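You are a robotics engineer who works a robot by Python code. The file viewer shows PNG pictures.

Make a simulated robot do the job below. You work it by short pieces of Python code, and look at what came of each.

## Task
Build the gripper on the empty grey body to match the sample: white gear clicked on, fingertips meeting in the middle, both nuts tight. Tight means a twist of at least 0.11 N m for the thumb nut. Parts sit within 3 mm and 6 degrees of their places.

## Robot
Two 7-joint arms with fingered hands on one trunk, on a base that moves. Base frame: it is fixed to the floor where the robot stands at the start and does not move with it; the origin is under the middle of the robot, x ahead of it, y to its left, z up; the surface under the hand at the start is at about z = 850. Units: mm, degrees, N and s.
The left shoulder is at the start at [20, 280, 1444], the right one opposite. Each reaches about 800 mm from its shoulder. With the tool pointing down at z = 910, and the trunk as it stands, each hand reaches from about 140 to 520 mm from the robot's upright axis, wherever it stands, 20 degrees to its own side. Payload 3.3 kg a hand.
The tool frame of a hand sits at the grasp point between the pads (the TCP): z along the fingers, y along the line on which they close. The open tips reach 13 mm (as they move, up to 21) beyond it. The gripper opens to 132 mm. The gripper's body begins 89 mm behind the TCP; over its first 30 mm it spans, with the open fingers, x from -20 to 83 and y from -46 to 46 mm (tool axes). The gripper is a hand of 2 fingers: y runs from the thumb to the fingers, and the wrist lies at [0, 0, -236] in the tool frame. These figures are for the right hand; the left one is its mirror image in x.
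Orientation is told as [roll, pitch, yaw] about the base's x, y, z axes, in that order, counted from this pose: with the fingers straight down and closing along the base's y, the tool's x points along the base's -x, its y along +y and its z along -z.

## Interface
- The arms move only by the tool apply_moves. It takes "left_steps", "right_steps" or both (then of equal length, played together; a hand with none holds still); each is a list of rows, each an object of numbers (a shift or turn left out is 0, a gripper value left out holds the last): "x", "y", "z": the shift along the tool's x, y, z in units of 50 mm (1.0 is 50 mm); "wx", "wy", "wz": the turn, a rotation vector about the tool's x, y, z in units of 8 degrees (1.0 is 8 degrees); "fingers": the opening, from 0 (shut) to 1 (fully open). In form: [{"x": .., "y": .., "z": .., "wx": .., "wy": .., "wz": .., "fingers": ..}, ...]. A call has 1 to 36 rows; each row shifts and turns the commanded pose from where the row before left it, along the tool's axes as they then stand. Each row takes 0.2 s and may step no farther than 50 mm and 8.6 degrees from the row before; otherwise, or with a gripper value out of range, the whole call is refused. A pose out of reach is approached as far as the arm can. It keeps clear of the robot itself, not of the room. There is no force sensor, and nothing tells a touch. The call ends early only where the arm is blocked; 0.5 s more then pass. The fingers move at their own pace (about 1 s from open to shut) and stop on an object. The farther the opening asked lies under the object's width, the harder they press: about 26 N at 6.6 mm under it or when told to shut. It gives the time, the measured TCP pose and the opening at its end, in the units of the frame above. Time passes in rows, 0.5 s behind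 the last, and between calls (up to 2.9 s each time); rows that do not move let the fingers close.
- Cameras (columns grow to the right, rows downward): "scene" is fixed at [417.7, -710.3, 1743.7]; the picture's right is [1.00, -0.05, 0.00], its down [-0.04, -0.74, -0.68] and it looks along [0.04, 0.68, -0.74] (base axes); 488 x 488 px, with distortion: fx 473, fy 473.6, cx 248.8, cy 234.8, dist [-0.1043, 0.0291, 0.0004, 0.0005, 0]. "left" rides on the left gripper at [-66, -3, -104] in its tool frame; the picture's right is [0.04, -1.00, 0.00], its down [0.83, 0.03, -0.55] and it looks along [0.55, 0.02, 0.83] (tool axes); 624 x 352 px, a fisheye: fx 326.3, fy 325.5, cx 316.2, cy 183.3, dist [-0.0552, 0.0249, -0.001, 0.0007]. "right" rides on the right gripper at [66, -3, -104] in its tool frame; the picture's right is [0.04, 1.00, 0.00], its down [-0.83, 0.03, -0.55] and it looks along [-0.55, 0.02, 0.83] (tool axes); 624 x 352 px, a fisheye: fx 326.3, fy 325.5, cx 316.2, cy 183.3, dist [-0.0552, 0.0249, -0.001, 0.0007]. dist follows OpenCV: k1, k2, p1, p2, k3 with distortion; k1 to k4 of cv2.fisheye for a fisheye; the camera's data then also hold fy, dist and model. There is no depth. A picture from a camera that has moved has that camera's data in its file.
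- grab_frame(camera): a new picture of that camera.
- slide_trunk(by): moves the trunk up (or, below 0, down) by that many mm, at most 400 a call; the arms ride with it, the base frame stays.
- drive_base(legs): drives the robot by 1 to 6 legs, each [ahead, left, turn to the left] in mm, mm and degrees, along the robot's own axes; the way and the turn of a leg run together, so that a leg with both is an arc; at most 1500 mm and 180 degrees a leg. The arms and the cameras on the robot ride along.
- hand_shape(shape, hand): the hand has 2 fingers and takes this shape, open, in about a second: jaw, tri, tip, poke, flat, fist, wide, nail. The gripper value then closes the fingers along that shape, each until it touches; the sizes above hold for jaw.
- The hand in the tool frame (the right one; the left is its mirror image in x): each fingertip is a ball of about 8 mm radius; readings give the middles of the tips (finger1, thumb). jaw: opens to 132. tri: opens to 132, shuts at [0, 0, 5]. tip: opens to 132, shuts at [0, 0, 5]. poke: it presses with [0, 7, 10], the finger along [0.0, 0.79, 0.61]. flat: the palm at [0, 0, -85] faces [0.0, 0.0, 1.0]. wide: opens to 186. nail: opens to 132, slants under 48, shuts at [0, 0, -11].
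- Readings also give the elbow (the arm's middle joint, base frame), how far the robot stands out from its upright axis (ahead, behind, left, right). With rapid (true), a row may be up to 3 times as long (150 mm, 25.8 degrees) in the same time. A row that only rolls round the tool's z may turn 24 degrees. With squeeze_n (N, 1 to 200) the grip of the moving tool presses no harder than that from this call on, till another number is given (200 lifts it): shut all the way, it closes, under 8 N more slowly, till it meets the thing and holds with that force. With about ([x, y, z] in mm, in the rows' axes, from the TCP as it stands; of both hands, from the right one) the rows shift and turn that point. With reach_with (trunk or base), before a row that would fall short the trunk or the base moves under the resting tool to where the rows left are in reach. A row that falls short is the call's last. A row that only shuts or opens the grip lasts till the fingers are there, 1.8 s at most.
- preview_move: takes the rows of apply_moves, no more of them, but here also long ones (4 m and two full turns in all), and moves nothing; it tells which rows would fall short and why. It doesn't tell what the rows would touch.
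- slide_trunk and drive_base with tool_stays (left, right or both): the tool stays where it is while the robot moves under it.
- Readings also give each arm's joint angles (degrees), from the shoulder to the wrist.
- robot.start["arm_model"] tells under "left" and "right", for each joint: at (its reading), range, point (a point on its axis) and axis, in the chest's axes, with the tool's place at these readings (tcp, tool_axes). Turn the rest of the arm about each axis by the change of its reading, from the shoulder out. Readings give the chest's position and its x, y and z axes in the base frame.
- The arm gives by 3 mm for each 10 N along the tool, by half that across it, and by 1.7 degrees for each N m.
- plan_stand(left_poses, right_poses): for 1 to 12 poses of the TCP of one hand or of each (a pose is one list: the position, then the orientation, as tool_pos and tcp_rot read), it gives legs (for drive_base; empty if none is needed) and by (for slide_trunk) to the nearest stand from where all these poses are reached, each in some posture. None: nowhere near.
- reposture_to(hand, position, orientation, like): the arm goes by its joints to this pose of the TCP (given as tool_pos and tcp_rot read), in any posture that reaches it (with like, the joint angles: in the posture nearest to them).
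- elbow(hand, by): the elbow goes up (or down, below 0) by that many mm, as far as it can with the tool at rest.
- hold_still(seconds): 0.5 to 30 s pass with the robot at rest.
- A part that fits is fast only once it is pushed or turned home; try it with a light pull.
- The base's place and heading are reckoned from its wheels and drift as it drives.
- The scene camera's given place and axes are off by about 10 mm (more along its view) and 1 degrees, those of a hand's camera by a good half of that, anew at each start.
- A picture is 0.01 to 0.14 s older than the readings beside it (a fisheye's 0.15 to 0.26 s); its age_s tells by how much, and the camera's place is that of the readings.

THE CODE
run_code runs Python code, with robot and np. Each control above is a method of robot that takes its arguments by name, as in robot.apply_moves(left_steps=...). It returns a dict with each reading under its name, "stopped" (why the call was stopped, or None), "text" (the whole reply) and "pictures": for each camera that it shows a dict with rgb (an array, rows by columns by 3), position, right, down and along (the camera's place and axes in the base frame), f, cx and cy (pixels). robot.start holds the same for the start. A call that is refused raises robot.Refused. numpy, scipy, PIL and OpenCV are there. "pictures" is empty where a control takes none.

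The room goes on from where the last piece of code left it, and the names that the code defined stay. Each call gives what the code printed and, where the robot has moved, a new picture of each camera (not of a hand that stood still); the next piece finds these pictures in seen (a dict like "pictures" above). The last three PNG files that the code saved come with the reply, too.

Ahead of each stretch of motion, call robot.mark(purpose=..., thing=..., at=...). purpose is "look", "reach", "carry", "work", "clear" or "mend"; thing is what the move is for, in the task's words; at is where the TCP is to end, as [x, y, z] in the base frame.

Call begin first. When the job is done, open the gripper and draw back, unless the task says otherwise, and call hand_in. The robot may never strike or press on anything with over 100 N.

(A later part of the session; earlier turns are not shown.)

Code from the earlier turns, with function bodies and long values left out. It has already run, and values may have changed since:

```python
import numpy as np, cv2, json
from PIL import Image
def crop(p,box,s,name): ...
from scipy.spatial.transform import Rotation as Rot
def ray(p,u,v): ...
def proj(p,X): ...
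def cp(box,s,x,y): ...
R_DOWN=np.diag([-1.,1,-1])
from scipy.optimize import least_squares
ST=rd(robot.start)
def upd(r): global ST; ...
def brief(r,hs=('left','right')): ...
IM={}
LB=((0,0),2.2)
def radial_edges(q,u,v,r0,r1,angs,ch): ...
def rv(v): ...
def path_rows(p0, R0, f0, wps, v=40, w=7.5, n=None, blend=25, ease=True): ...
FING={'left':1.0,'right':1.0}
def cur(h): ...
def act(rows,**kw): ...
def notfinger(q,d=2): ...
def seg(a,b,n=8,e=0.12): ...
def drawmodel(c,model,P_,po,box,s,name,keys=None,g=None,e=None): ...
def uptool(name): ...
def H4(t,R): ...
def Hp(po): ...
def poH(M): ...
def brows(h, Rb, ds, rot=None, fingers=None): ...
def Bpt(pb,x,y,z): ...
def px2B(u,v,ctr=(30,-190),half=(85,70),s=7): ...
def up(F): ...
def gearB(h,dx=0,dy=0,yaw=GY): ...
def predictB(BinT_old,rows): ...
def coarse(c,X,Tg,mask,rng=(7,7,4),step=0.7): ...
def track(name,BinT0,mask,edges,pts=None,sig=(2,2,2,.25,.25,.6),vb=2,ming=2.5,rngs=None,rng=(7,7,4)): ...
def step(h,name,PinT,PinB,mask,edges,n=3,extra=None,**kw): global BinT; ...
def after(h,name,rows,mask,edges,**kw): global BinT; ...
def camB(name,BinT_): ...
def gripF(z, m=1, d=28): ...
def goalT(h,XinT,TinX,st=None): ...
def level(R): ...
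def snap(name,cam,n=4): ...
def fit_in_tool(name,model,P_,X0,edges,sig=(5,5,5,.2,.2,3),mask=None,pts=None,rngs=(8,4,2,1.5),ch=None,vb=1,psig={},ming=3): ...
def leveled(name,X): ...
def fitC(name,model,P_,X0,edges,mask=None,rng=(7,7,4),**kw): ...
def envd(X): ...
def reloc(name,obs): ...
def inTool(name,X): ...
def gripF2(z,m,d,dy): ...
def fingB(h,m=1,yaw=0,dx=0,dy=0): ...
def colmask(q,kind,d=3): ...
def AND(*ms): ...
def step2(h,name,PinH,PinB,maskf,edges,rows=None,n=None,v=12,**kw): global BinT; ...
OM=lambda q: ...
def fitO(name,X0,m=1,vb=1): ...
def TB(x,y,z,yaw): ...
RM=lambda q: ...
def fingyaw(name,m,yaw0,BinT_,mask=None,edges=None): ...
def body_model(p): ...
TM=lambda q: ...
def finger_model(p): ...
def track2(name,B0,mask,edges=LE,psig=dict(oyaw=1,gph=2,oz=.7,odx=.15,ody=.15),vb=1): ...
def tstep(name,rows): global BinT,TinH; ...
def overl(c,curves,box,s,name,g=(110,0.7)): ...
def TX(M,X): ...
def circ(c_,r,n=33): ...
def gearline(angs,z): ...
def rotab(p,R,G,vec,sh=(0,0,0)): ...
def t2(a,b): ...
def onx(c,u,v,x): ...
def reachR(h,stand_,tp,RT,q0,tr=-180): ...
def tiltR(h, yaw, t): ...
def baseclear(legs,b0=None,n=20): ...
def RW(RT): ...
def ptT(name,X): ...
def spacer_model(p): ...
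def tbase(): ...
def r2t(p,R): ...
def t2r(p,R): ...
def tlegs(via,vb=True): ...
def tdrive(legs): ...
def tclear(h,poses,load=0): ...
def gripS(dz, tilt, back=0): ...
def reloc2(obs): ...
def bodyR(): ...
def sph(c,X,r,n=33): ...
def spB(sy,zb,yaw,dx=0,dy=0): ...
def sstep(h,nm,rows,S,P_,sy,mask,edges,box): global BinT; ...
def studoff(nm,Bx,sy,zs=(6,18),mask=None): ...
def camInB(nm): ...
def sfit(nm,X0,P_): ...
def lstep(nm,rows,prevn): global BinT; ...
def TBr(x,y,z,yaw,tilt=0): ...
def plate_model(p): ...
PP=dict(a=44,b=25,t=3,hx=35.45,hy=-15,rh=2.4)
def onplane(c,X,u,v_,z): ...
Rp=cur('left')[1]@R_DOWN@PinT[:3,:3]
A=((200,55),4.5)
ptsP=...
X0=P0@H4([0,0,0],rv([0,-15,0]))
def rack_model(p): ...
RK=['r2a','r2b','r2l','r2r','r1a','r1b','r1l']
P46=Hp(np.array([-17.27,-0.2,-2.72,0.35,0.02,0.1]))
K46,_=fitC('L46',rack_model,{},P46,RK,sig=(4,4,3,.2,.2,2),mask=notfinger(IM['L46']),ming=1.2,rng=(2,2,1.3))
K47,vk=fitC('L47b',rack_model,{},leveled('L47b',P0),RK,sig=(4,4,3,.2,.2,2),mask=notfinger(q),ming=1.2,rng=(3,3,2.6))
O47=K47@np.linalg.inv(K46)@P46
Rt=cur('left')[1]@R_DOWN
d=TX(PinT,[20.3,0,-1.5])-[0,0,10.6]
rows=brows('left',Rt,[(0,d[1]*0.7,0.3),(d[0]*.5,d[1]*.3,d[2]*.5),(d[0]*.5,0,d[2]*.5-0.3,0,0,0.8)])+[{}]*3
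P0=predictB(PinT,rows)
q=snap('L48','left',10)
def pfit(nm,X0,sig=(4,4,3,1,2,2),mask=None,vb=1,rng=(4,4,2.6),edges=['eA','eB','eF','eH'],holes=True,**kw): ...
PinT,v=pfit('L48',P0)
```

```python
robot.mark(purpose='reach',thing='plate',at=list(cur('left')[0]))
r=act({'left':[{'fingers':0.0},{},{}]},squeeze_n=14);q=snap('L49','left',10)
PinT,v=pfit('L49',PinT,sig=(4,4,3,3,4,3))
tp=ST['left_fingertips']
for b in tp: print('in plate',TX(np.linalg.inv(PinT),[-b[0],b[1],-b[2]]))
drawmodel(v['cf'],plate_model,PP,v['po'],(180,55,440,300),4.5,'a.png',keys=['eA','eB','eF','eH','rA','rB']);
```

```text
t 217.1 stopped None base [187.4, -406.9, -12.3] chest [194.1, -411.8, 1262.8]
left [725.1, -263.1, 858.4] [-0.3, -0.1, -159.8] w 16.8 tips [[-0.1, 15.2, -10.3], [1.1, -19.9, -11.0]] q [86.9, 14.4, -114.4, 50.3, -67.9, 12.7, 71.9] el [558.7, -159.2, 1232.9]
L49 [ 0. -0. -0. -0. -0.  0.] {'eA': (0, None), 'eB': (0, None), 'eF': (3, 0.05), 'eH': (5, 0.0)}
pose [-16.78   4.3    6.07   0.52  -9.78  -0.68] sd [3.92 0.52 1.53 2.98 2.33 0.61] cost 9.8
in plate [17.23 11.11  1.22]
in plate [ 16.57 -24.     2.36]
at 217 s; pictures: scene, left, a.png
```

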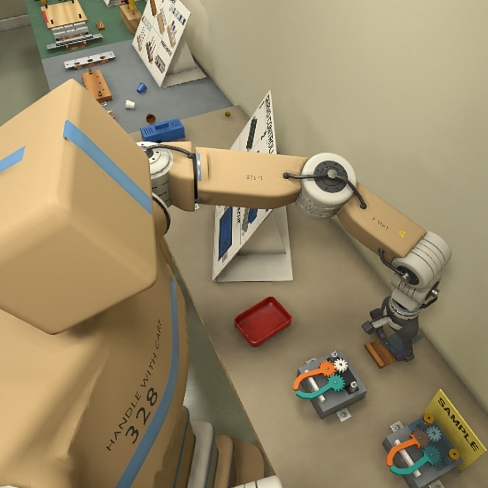

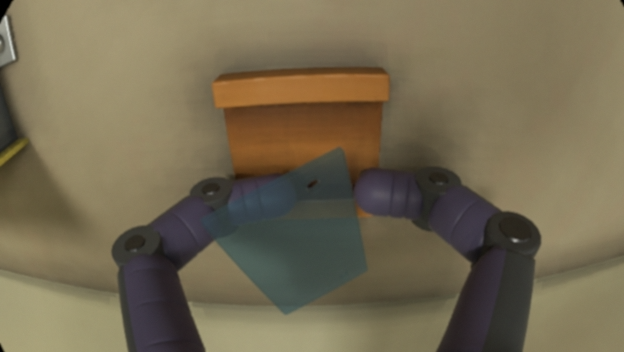

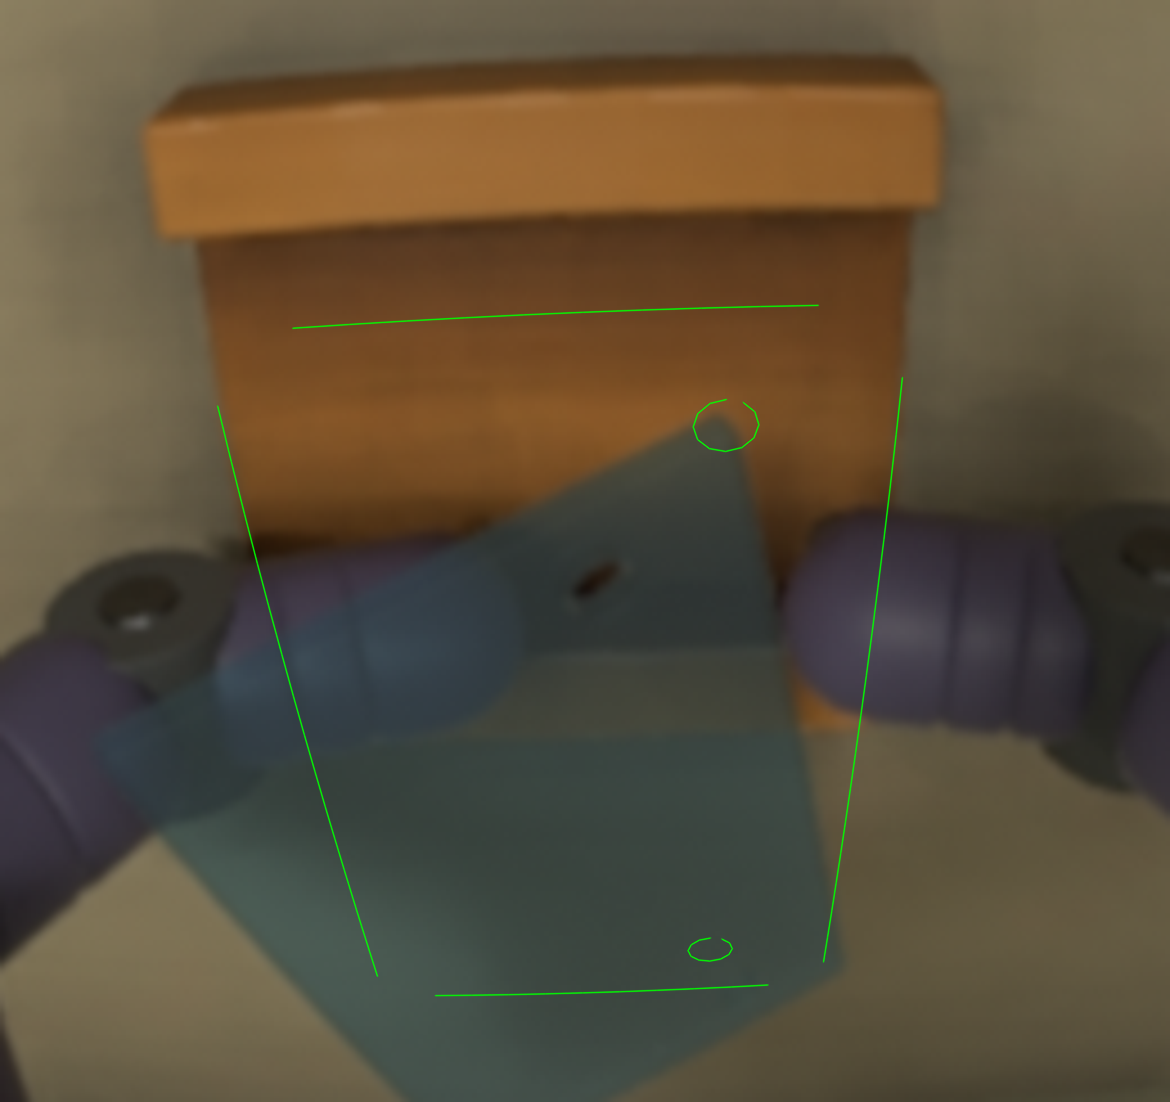

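```python
q=snap('L49b','left',16);A=((180,55),4.5)
crop(q,(170,130,410,330),5,'b.png')
ptsP={'c1':cp(*A,97,745),'c2b':cp(*A,720,412),'c3':cp(*A,845,968),'c4':(286.5,314.5),'mA':cp(*A,597,580)}
X0=Hp(np.array([-22,8,15,25,-20,5]))
PinT,v=fit_in_tool('L49b',plate_model,PP,X0,['eA','eB','eF','eH'],sig=(20,20,20,30,20,20),pts=ptsP,rngs=(3,2,1.5),ch=(-1,0,1),vb=2,ming=1.2,mask=notfinger(q))
drawmodel(v['cf'],plate_model,PP,v['po'],(170,130,410,330),5,'a.png',keys=['eA','eB','eF','eH','rA','rB']);
K49,vk=fitC('L49b',rack_model,{},predictB(K47,rows),['r2a','r2b','r2l','r2r','r1a','r1b'],sig=(4,4,3,.2,.2,2),mask=notfinger(q),ming=1.2,rng=(3,3,2.6))
O49=K49@np.linalg.inv(K46)@P46;M=np.linalg.inv(O49)@PinT;print('old place in tool',poH(O49),'plate in old place',poH(M))
print(np.round(TX(M,[[a*43.8,b*24.9,-3] for a,b in((1,1),(1,-1),(-1,-1),(-1,1))]),1))
for b in ST['left_fingertips']: print('tip in plate',TX(np.linalg.inv(PinT),[-b[0],b[1],-b[2]]))
# where are the balls, by their outlines
def ballfit(nm,b,r=None):
    q=IM[nm];c=uptool(nm);X=np.array([-b[0],b[1],-b[2]],float);s=np.sign(b[1])*(1 if q['cam']=='left' else -1)
    u=proj(c,X)[0];R_=np.linalg.norm(proj(c,X+[0,8,0])[0]-u)
    an=np.arange(-65,66,5)+(0 if s>0 else 180)
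    e=radial_edges(q,u[0],u[1],R_-6,R_+6,an,(1,1,0));D=np.array([ray(c,*x)[1] for x in e]);o=c['position']
    def f(x): d=x[:3]-o;return np.linalg.norm(np.cross(D,d),axis=1)-8.0
    s_=least_squares(f,X,loss='soft_l1',f_scale=.1);d=s_.x-o;return d/np.linalg.norm(d),np.linalg.norm(d),X,o
for nm in ['L13','L45','L32','L33','L30','R41','R40']:
    h=IM[nm]['cam'];t=IM[nm]['st'][h+'_fingertips'];a=ballfit(nm,t[0]);b=ballfit(nm,t[1])
    k=abs(a[2][1]-b[2][1])/abs(a[0][1]-b[0][1]);print(nm,'by spacing',np.round(a[3]+k*a[0],1),np.round(b[3]+k*b[0],1),'dist',round(k,1),'by size',round(a[1],1),round(b[1],1),'read',a[2],b[2])
```

```text
L49b [ 0.  0.  0.  0. -0. -0.] {'.c1': [0.5, 4.2], '.c2b': [-0.4, -0.5], '.c3': [0.2, 0.4], '.c4': [-1.8, 0.3], '.mA': [-0.3, 0.0], 'eA': (5, 0.01), 'eB': (10, -0.01), 'eF': (15, -0.01), 'eH': (14, 0.1)}
pose [-28.48   5.85  14.33  22.48 -14.85  10.17] sd [0.12 0.05 0.12 0.24 0.09 0.08] cost 19.6
pose [-14.98  -1.65   7.04   0.32   0.32  -0.72] sd [0.08 0.17 0.16 0.2  0.15 0.18] cost 15.6
old place in tool [-15.25  -1.5    6.61   0.31   0.26  -0.85] plate in old place [-13.37   7.19   7.62  22.11 -15.05  11.11]
[[ 21.8  38.8  25.4]
 [ 35.5  -5.6   7.3]
 [-47.6 -21.9 -15.5]
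 [-61.2  22.5   2.6]]
tip in plate [ 27.75  -0.57 -12.24]
tip in plate [ 20.8  -31.31   3.26]
L13 by spacing [-1.1 73.  -7.5] [ -1.6 -71.6 -10.3] dist 152.9 by size 145.9 176.0 read [-0.  72.8 -5.7] [  0.4 -71.8  -5.3]
L45 by spacing [ 0.2 40.8 -0.8] [ -0.4 -42.4  -1.1] dist 133.8 by size 137.5 125.8 read [-0.3 41.5 -0.9] [  0.1 -41.7  -0.1]
L32 by spacing [ 4.6 20.8 16.4] [  4.1 -22.6  16.4] dist 112.4 by size 114.7 96.9 read [-0.5 21.9 10.5] [  0.3 -21.5  11.9]
L33 by spacing [ 4.9 19.9 16.9] [  4.6 -22.5  16.9] dist 111.7 by size 113.9 96.6 read [-0.4 20.9 11.1] [  0.3 -21.5  11.9]
L30 by spacing [ 3.9 14.5 15.3] [  3.4 -17.   15.5] dist 112.6 by size 111.6 98.7 read [ 0.8 15.5 11.6] [ -0.3 -16.   11.2]
R41 by spacing [-4.  23.1 15. ] [ -3.3 -25.1  14.9] dist 95.5 by size 91.9 79.0 read [-0.6 24.8 10.7] [  0.7 -23.4  11. ]
R40 by spacing [-5.7 18.5 17.3] [ -5.2 -20.3  17.1] dist 91.6 by size 89.1 78.9 read [-0.1 19.1 11.2] [  0.1 -19.7  11.1]
at 217 s; pictures: b.png, a.png
```

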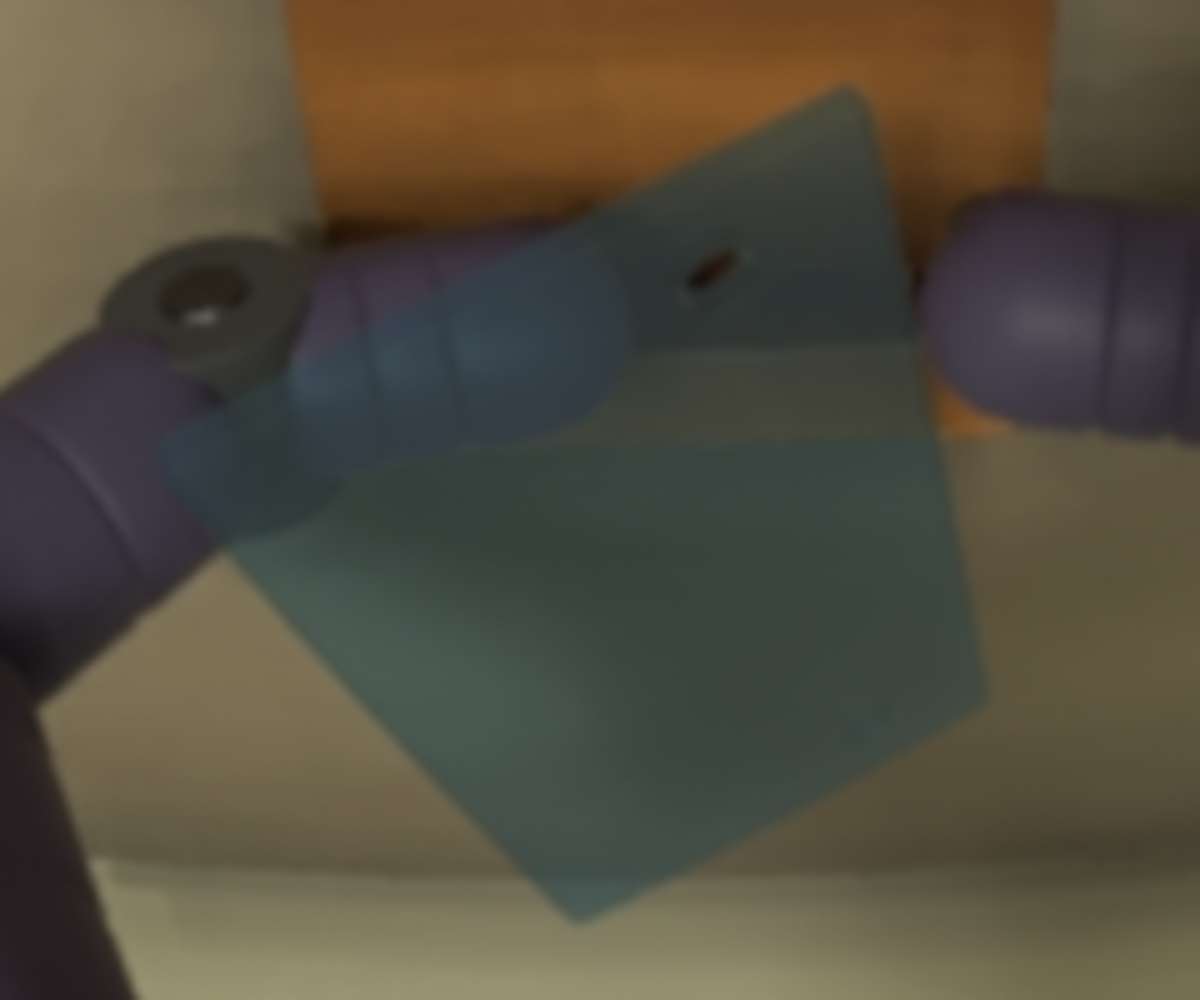

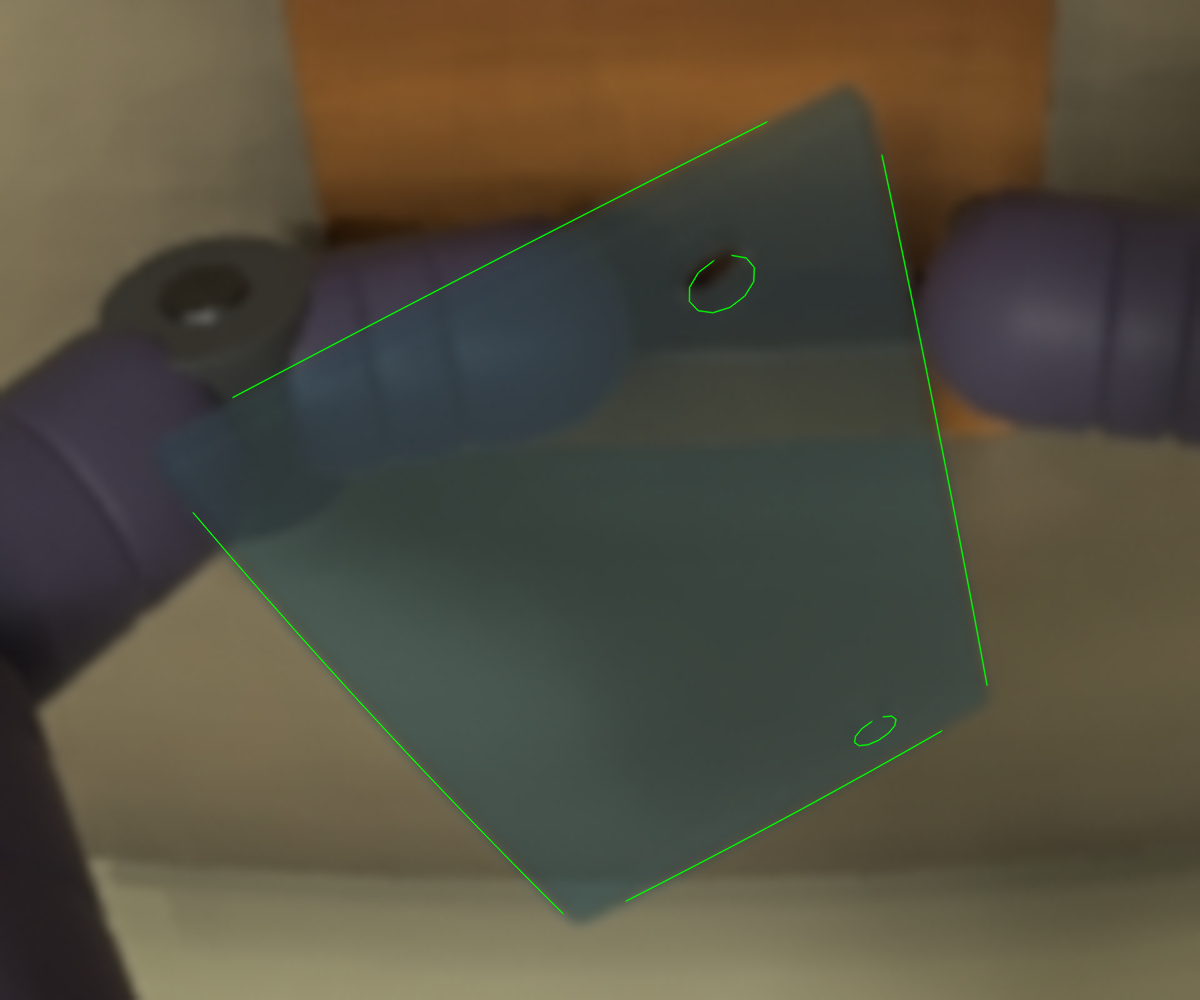

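```python
robot.mark(purpose='mend',thing='plate',at=list(cur('left')[0]+[0,0,14]))
Rt=cur('left')[1]@R_DOWN
ds=[(0.5,-4,0),(0.7,-5.5,0),(0.8,-5.5,1.5),(0.5,0,4),(0,0,4),(0,0,3),(0,0,0)];fs=[26,37,48,55,62,70,80]
rows=brows('left',Rt,ds)
for r_,f in zip(rows,fs): r_['fingers']=f/132
rows+=[{}]*3
K0=predictB(K49,rows)
r=act({'left':rows});q=snap('L50','left',10);crop(q,(0,0,624,352),2.2,'a.png')
```

```text
t 219.7 stopped None base [187.4, -406.9, -12.3] chest [194.1, -411.7, 1262.8]
left [718.3, -250.7, 869.2] [-0.3, -0.1, -159.8] w 80.1 tips [[0.5, 47.9, 5.1], [0.5, -47.9, 5.3]] q [88.5, 19.1, -112.1, 58.0, -69.5, 9.9, 73.8] el [563.6, -134.9, 1242.5]
at 220 s; pictures: scene, left, a.png
```

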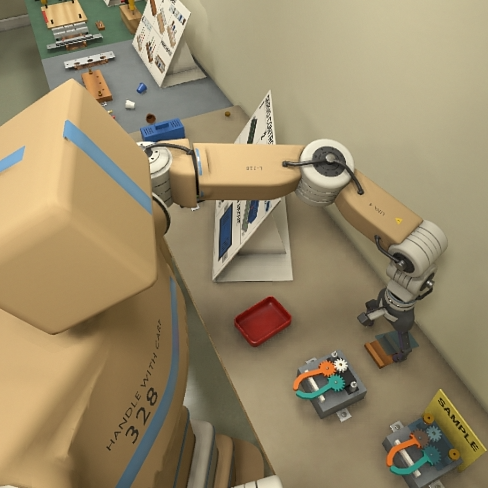

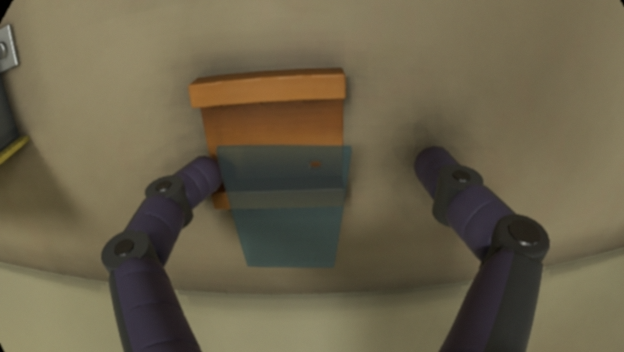

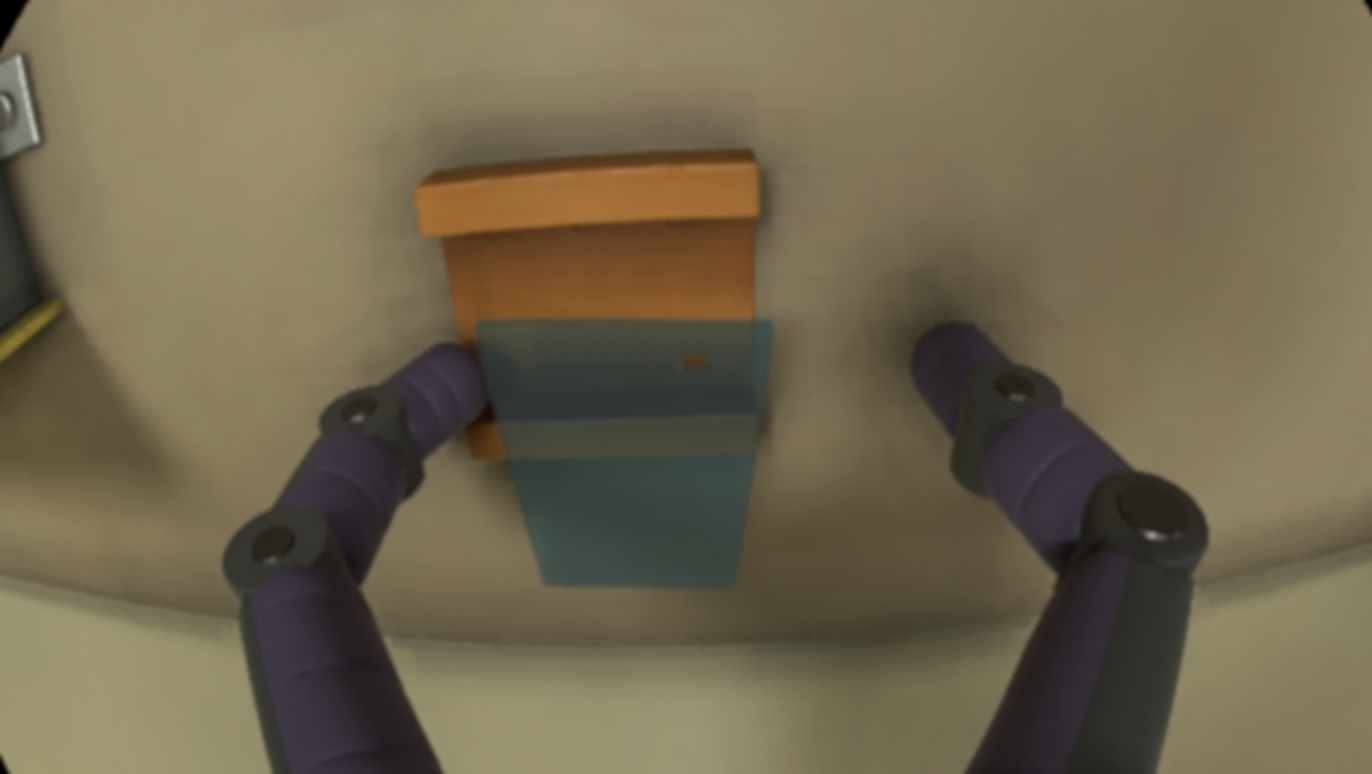

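```python
ptsP={'c1b':cp(*LB,478,322),'c2b':cp(*LB,773,321),'c3':cp(*LB,735,588),'c4':cp(*LB,545,586),'mA':cp(*LB,693,361)}
PinT,v=fit_in_tool('L50',plate_model,PP,Hp(np.array([-28,14,-8,0,-13,-3])),['eA','eB','eF','eH'],sig=(20,20,20,5,10,10),pts=ptsP,rngs=(3,2,1.5),ch=(-1,0,1),vb=2,ming=1.2,mask=notfinger(q))
K50,vk=fitC('L50',rack_model,{},leveled('L50',K0),['r2a','r2b','r2l','r2r','r1a','r1b'],sig=(4,4,3,.2,.2,2),mask=notfinger(q),ming=1.2,rng=(3,3,2.6))
O50=K50@np.linalg.inv(K46)@P46;M=np.linalg.inv(O50)@PinT;print('old place in tool',poH(O50),'plate in old place',poH(M))
print(np.round(TX(M,[[a*43.8,b*24.9,-3] for a,b in((1,1),(1,-1),(-1,-1),(-1,1))]),1))
for x in (22,25,28,31): print(x,TX(M,[x,33,-1.5]),TX(M,[x,-33,-1.5]))
for b in ST['left_fingertips']: print('tip in old',TX(np.linalg.inv(O50),[-b[0],b[1],-b[2]]))
drawmodel(v['cf'],plate_model,PP,v['po'],(150,55,480,300),4,'a.png',keys=['eA','eB','eF','eH','rA','rB']);
ims=[np.array(crop(IM[n],b,9,'b.png')) for n,b in (('R45',(215,140,295,225)),('R41',(205,165,285,250)))];Image.fromarray(np.hstack(ims)).save('b.png')
```

```text
L50 [ 0. -0. -0. -0.  0.  0.] {'.c1b': [0.0, -1.1], '.c2b': [-0.6, -0.4], '.c3': [0.1, 0.1], '.c4': [-0.4, -0.2], '.mA': [0.5, 0.2], 'eA': (10, -0.07), 'eB': (10, -0.09), 'eF': (14, -0.05), 'eH': (16, 0.0)}
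pose [-28.33  15.31  -6.87   0.95 -13.38  -4.2 ] sd [0.14 0.05 0.17 0.26 0.11 0.09] cost 8.4
pose [-17.76  12.27  -4.67   0.3    0.18  -0.82] sd [0.08 0.16 0.16 0.19 0.15 0.17] cost 14.8
old place in tool [-18.02  12.43  -5.11   0.28   0.12  -0.95] plate in old place [-10.36   2.7   -1.8    0.67 -13.52  -3.18]
[[ 34.2  25.2   5.8]
 [ 31.6 -24.5   5.2]
 [-53.5 -19.8 -15.2]
 [-50.9  29.9 -14.7]]
22 [13.1  34.47  2.26] [  9.61 -31.44   1.51]
25 [16.01 34.3   2.96] [ 12.52 -31.6    2.21]
28 [18.92 34.14  3.66] [ 15.43 -31.76   2.91]
31 [21.83 33.98  4.36] [ 18.35 -31.92   3.61]
tip in old [16.92 35.76 -0.13]
tip in old [ 18.52 -60.03   0.14]
at 220 s; pictures: a.png, b.png
```

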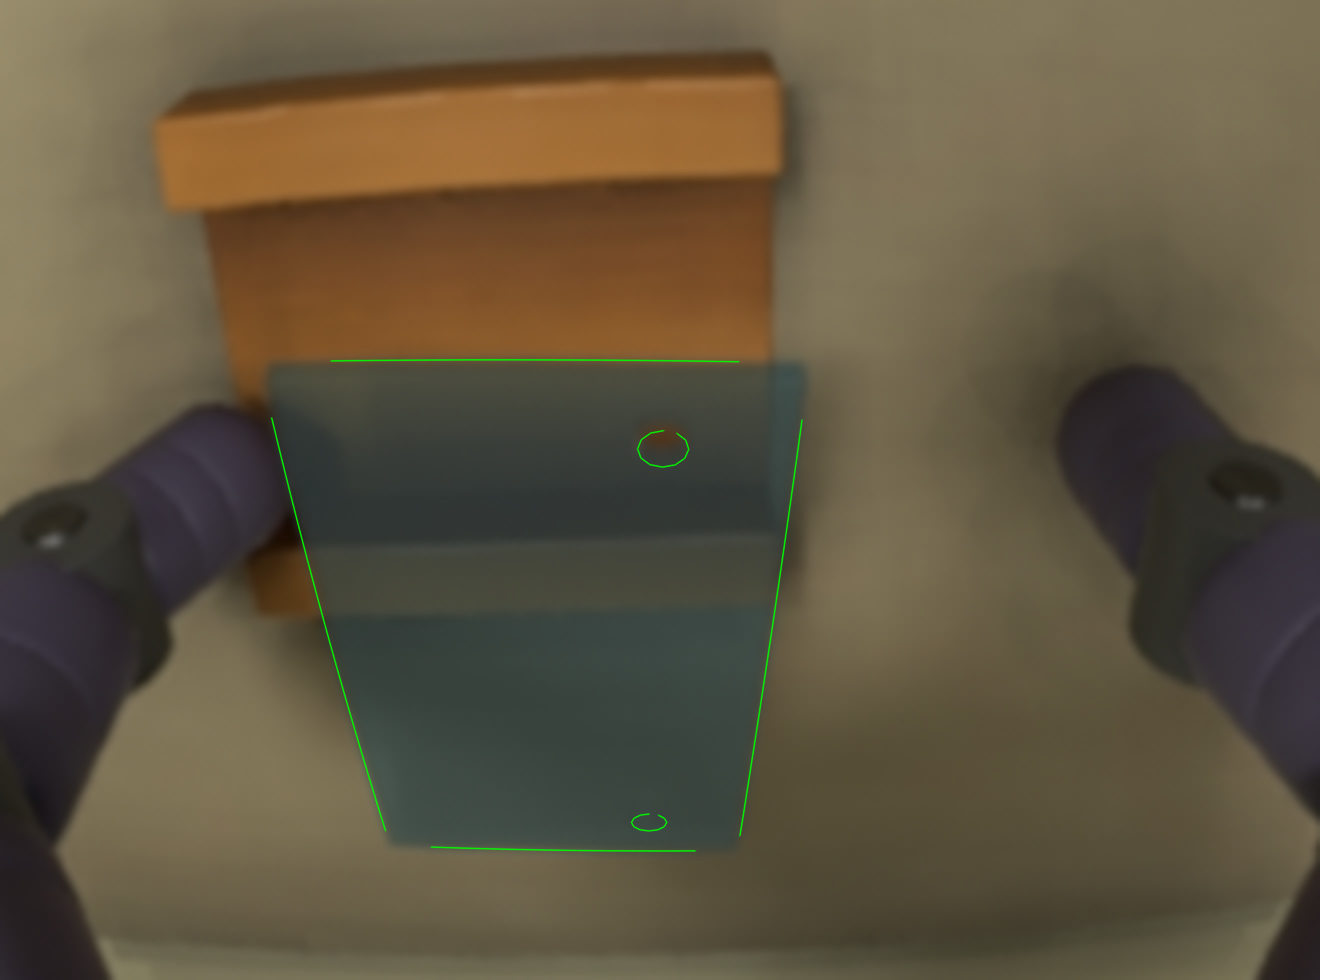

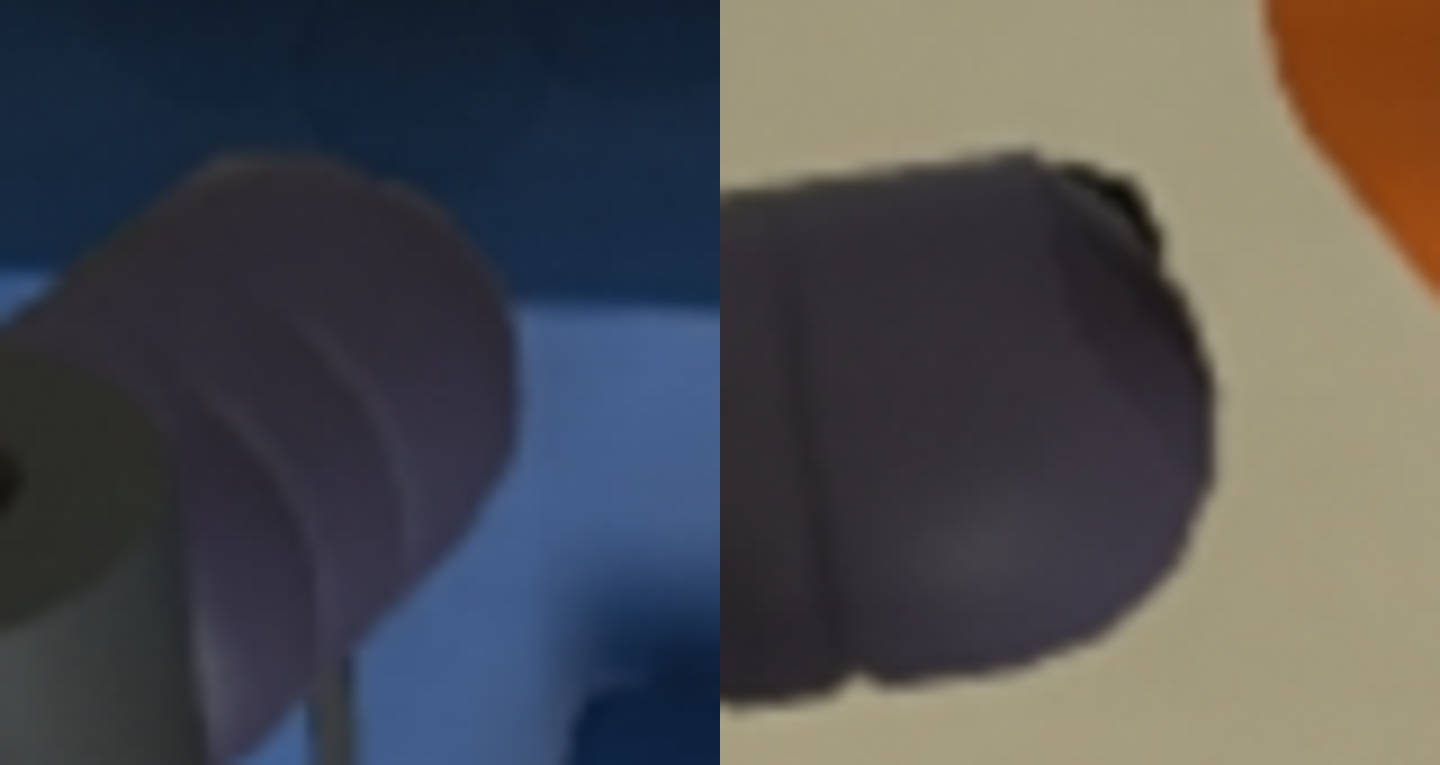

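```python
r=upd(robot.hand_shape(shape='jaw',hand='left'));FING['left']=1.0
def gripP(X,x,zb,zt=-5.0):
    # level tool pose (flipped, in the present tool frame) with the ball centres at (x,0,zb) of the plate
    up=leveled_now(np.eye(4))[:3,2];xa=X[:3,0]-up*(X[:3,0]@up);xa/=np.linalg.norm(xa);Rn=np.stack([xa,np.cross(up,xa),up],1)
    return H4(TX(X,[x,0,zb])-Rn@[0,0,zt],Rn)
def leveled_now(X,h='left'):
    Ru=cur(h)[1]@R_DOWN;z=Ru.T@[0,0,1.];return H4(X[:3,3],Rot.from_rotvec(np.cross(X[:3,2],z)).as_matrix()@X[:3,:3])
G=gripP(PinT,24.5,-0.5);print(poH(G))
p,R=cur('left');p2,R2_=goalT('left',np.eye(4),G)
robot.mark(purpose='reach',thing='plate',at=list(p2))
rows=path_rows(p,R,1.0,[(p2,R2_,60/132)],n=4)[0];rows[0]['fingers']=0.9;rows[1]['fingers']=0.75;rows[2]['fingers']=0.6;rows+=[{}]*3
P0=predictB(PinT,rows)
r=act({'left':rows});q=snap('L51','left',10)
PinT,v=pfit('L51',P0);print(poH(P0))
for b in ST['left_fingertips']: print('tip in plate',TX(np.linalg.inv(PinT),[-b[0],b[1],-b[2]]))
drawmodel(v['cf'],plate_model,PP,v['po'],(180,55,460,300),4.5,'a.png',keys=['eA','eB','eF','eH','rA','rB']);
```

```text
[-4.43 13.54  3.31  0.29  0.12 -4.13]
t 222.5 stopped None base [187.4, -407.0, -12.3] chest [194.1, -411.8, 1262.8]
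left [727.6, -262.2, 874.0] [0.2, -0.1, -163.7] w 55.3 tips [[-0.2, 32.1, 4.6], [-0.6, -39.5, 4.1]] q [89.0, 16.0, -113.8, 52.8, -68.9, 13.1, 68.5] el [565.1, -151.9, 1245.2]
L51 [ 0. -0.  0. -0.  0.  0.] {'eA': (10, -0.05), 'eB': (10, -0.05), 'eF': (16, -0.04), 'eH': (16, 0.1)}
pose [-23.31   0.64 -11.1    0.62 -13.33  -0.19] sd [0.13 0.05 0.17 0.32 0.12 0.1 ] cost 5.4
[-23.94  -0.01 -10.23   0.65 -13.5    0.  ]
tip in plate [24.27 31.55  0.59]
tip in plate [ 25.01 -40.04   1.7 ]
at 222 s; pictures: scene, left, a.png
```

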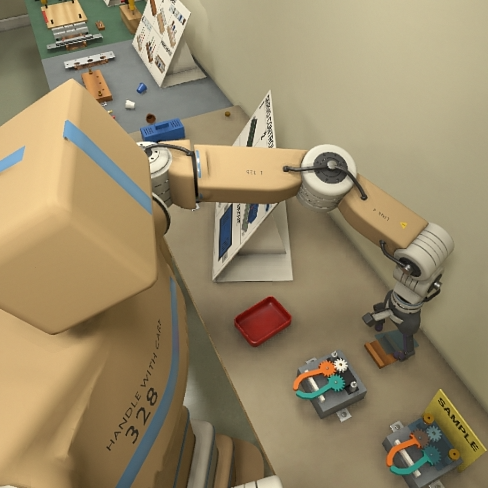

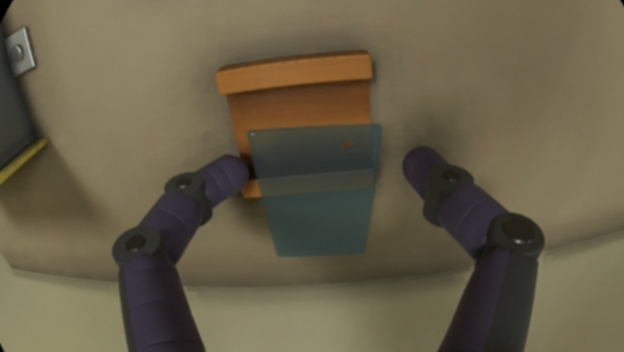

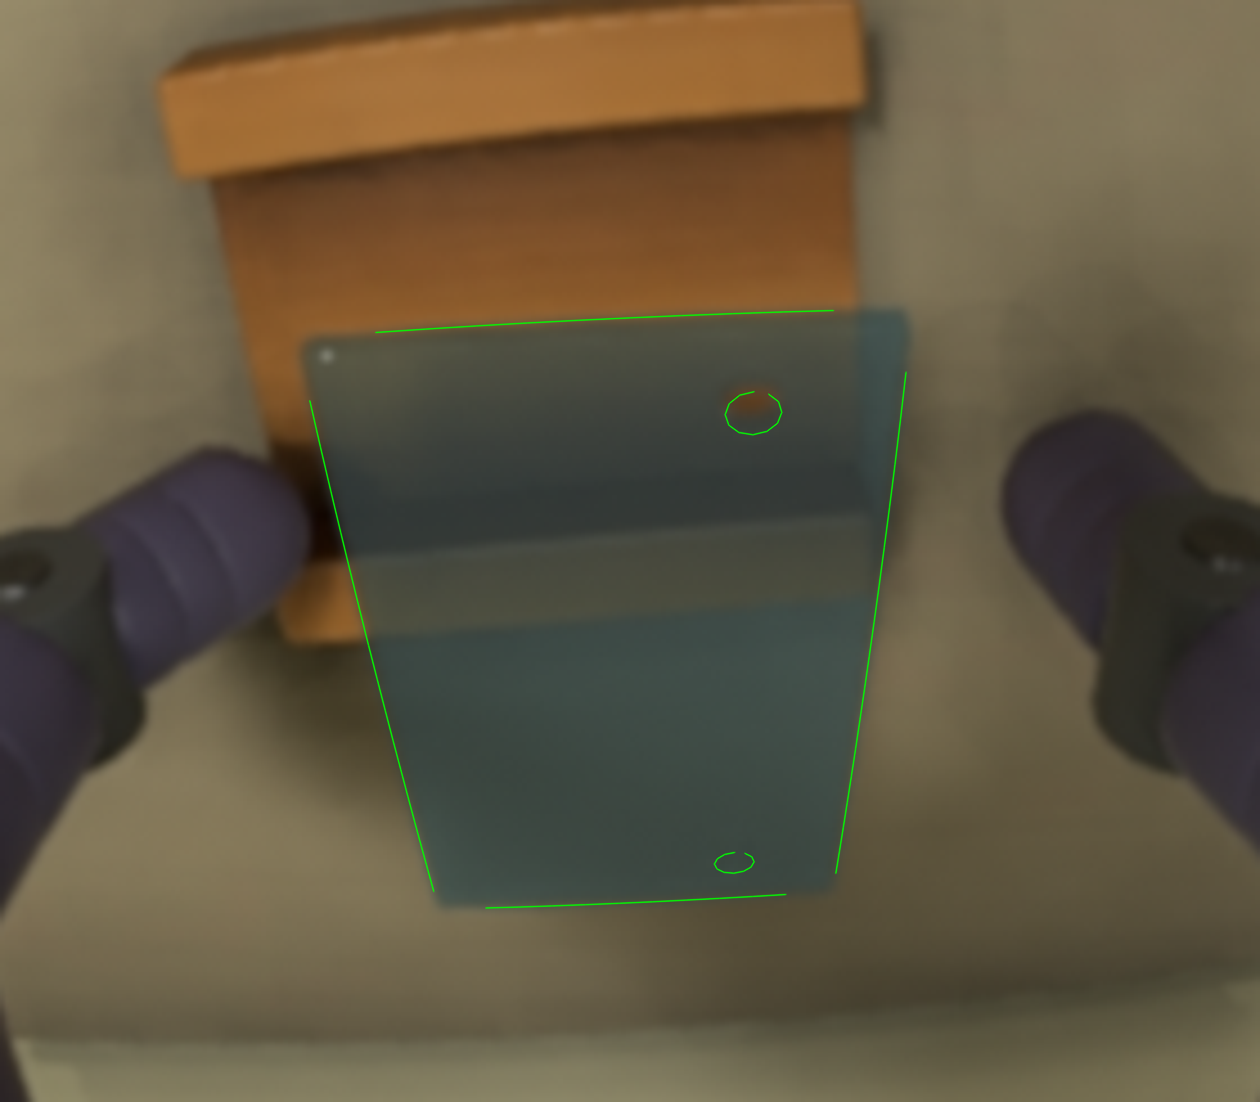

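```python
r=upd(robot.grab_frame(camera='left'));print(r['left_fingertips'],r['left_grip_width'],r['t'])
def inner(nm,z):
    q=IM[nm];c=uptool(nm);out=[]
    for b in q['st'][q['cam']+'_fingertips']:
        d,L,X,o=ballfit(nm,b);P_=o+d*(0-o[0])/d[0];out.append(np.round(P_,1))
    return out
for nm in ['L45','L46','L48','L50','L51']: print(nm,inner(nm,0),IM[nm]['st']['left_fingertips'])
ims=[np.array(crop(IM[n],(100,120,560,300),3,'b.png')) for n in ('L45','L50','L51')];Image.fromarray(np.vstack(ims)).save('b.png')
```

```text
Traceback (most recent call last):
  File "code183", line 1, in <module>
    r=upd(robot.grab_frame(camera='left'));print(r['left_fingertips'],r['left_grip_width'],r['t'])
                                                 ~^^^^^^^^^^^^^^^^^^^
KeyError: 'left_fingertips'
at 222 s; pictures: none, as the robot has not moved
```

```python
print(list(ST.keys()))
def inner(nm,z):
    q=IM[nm];c=uptool(nm);out=[]
    for b in q['st'][q['cam']+'_fingertips']:
        d,L,X,o=ballfit(nm,b);P_=o+d*(0-o[0])/d[0];out.append(np.round(P_,1))
    return out
for nm in ['L45','L46','L48','L50','L51']: print(nm,inner(nm,0),IM[nm]['st']['left_fingertips'])
ims=[np.array(crop(IM[n],(100,120,560,300),3,'b.png')) for n in ('L45','L50','L51')];Image.fromarray(np.vstack(ims)).save('b.png')
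```

```text
['stopped', 'taken']
L45 [array([ 0. , 40.9, -1.2]), array([  0. , -42.2,  -0.5])] [[0.3, 41.5, 0.9], [-0.1, -41.7, 0.1]]
L46 [array([ 0. , 35.9,  4.9]), array([  0. , -36.1,   6. ])] [[0.1, 35.8, -5.7], [0.2, -36.4, -6.1]]
L48 [array([   0. , -388.4,   37.5]), array([  0. , -35.8,   7.7])] [[-0.8, 33.9, -8.0], [-0.3, -34.3, -7.8]]
L50 [array([ 0. , 53.4, -5.8]), array([  0. , -48.8,  -4.4])] [[0.5, 47.9, 5.1], [0.5, -47.9, 5.3]]
L51 [array([ 0. , 43.5, -5.1]), array([  0. , -41.3,  -4.9])] [[-0.2, 32.1, 4.6], [-0.6, -39.5, 4.1]]
at 222 s; pictures: b.png
```

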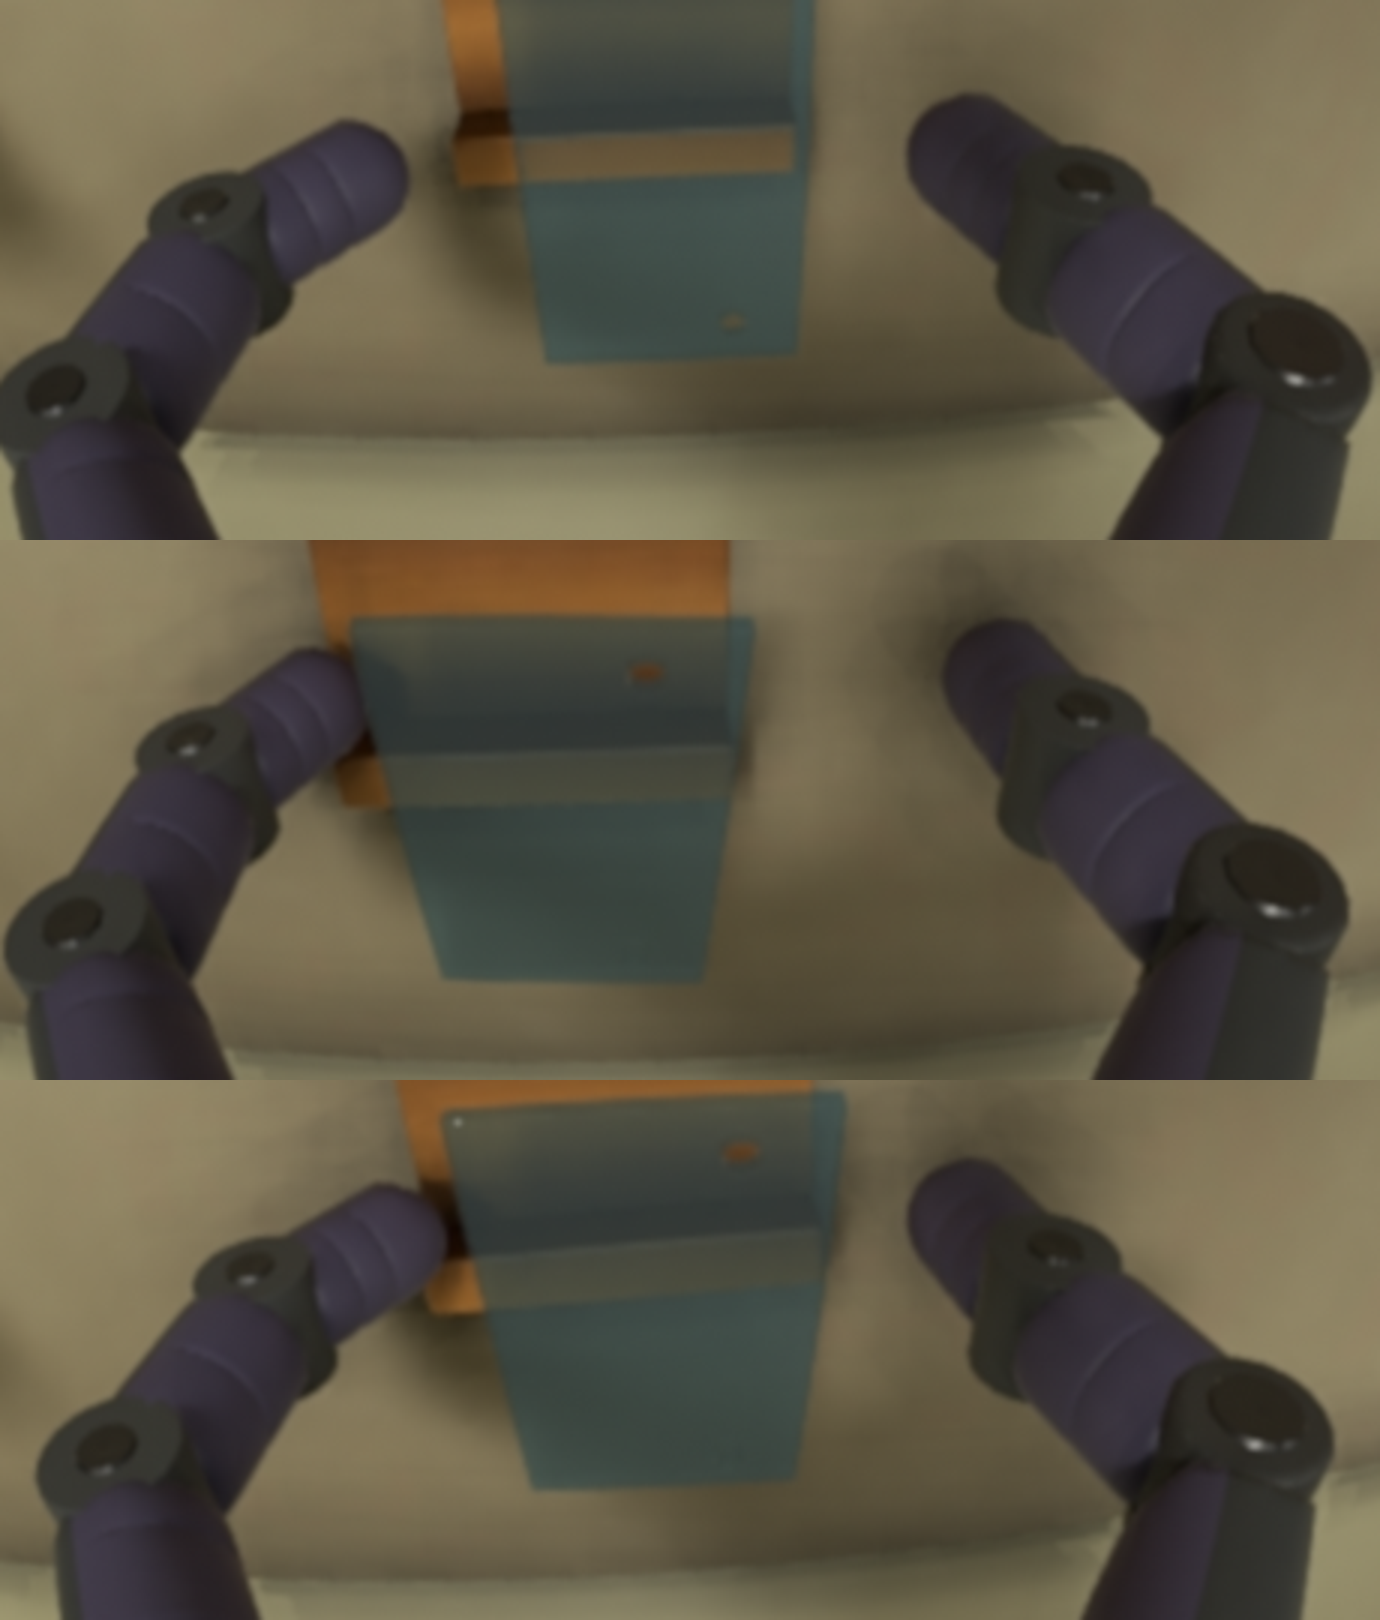

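```python
r=upd(robot.hold_still(seconds=0.5));brief(r,['left']);q=snap('L52','left',10)
PinT,v=pfit('L52',PinT)
for b in ST['left_fingertips']: print('tip in plate',TX(np.linalg.inv(PinT),[-b[0],b[1],-b[2]]))
ims=[np.array(crop(IM[n],(100,120,560,300),3,'b.png')) for n in ('L51','L52')];Image.fromarray(np.vstack(ims)).save('b.png')
```

```text
t 223.0 stopped None base [187.4, -407.0, -12.3] chest [194.1, -411.8, 1262.8]
left [727.6, -262.1, 874.0] [0.2, -0.1, -163.7] w 59.9 tips [[0.2, 38.2, 5.0], [0.3, -37.8, 3.7]] q [89.0, 16.0, -113.8, 52.8, -68.9, 13.1, 68.5] el [565.1, -151.9, 1245.2]
L52 [ 0. -0.  0. -0. -0.  0.] {'eA': (10, -0.02), 'eB': (10, -0.0), 'eF': (16, -0.06), 'eH': (16, 0.01)}
pose [-24.22  -1.26 -11.32   0.78 -12.81  -2.64] sd [0.12 0.05 0.17 0.32 0.12 0.1 ] cost 4.2
tip in plate [23.03 40.53  0.69]
tip in plate [ 26.63 -35.38   2.24]
at 223 s; pictures: scene, left, b.png
```

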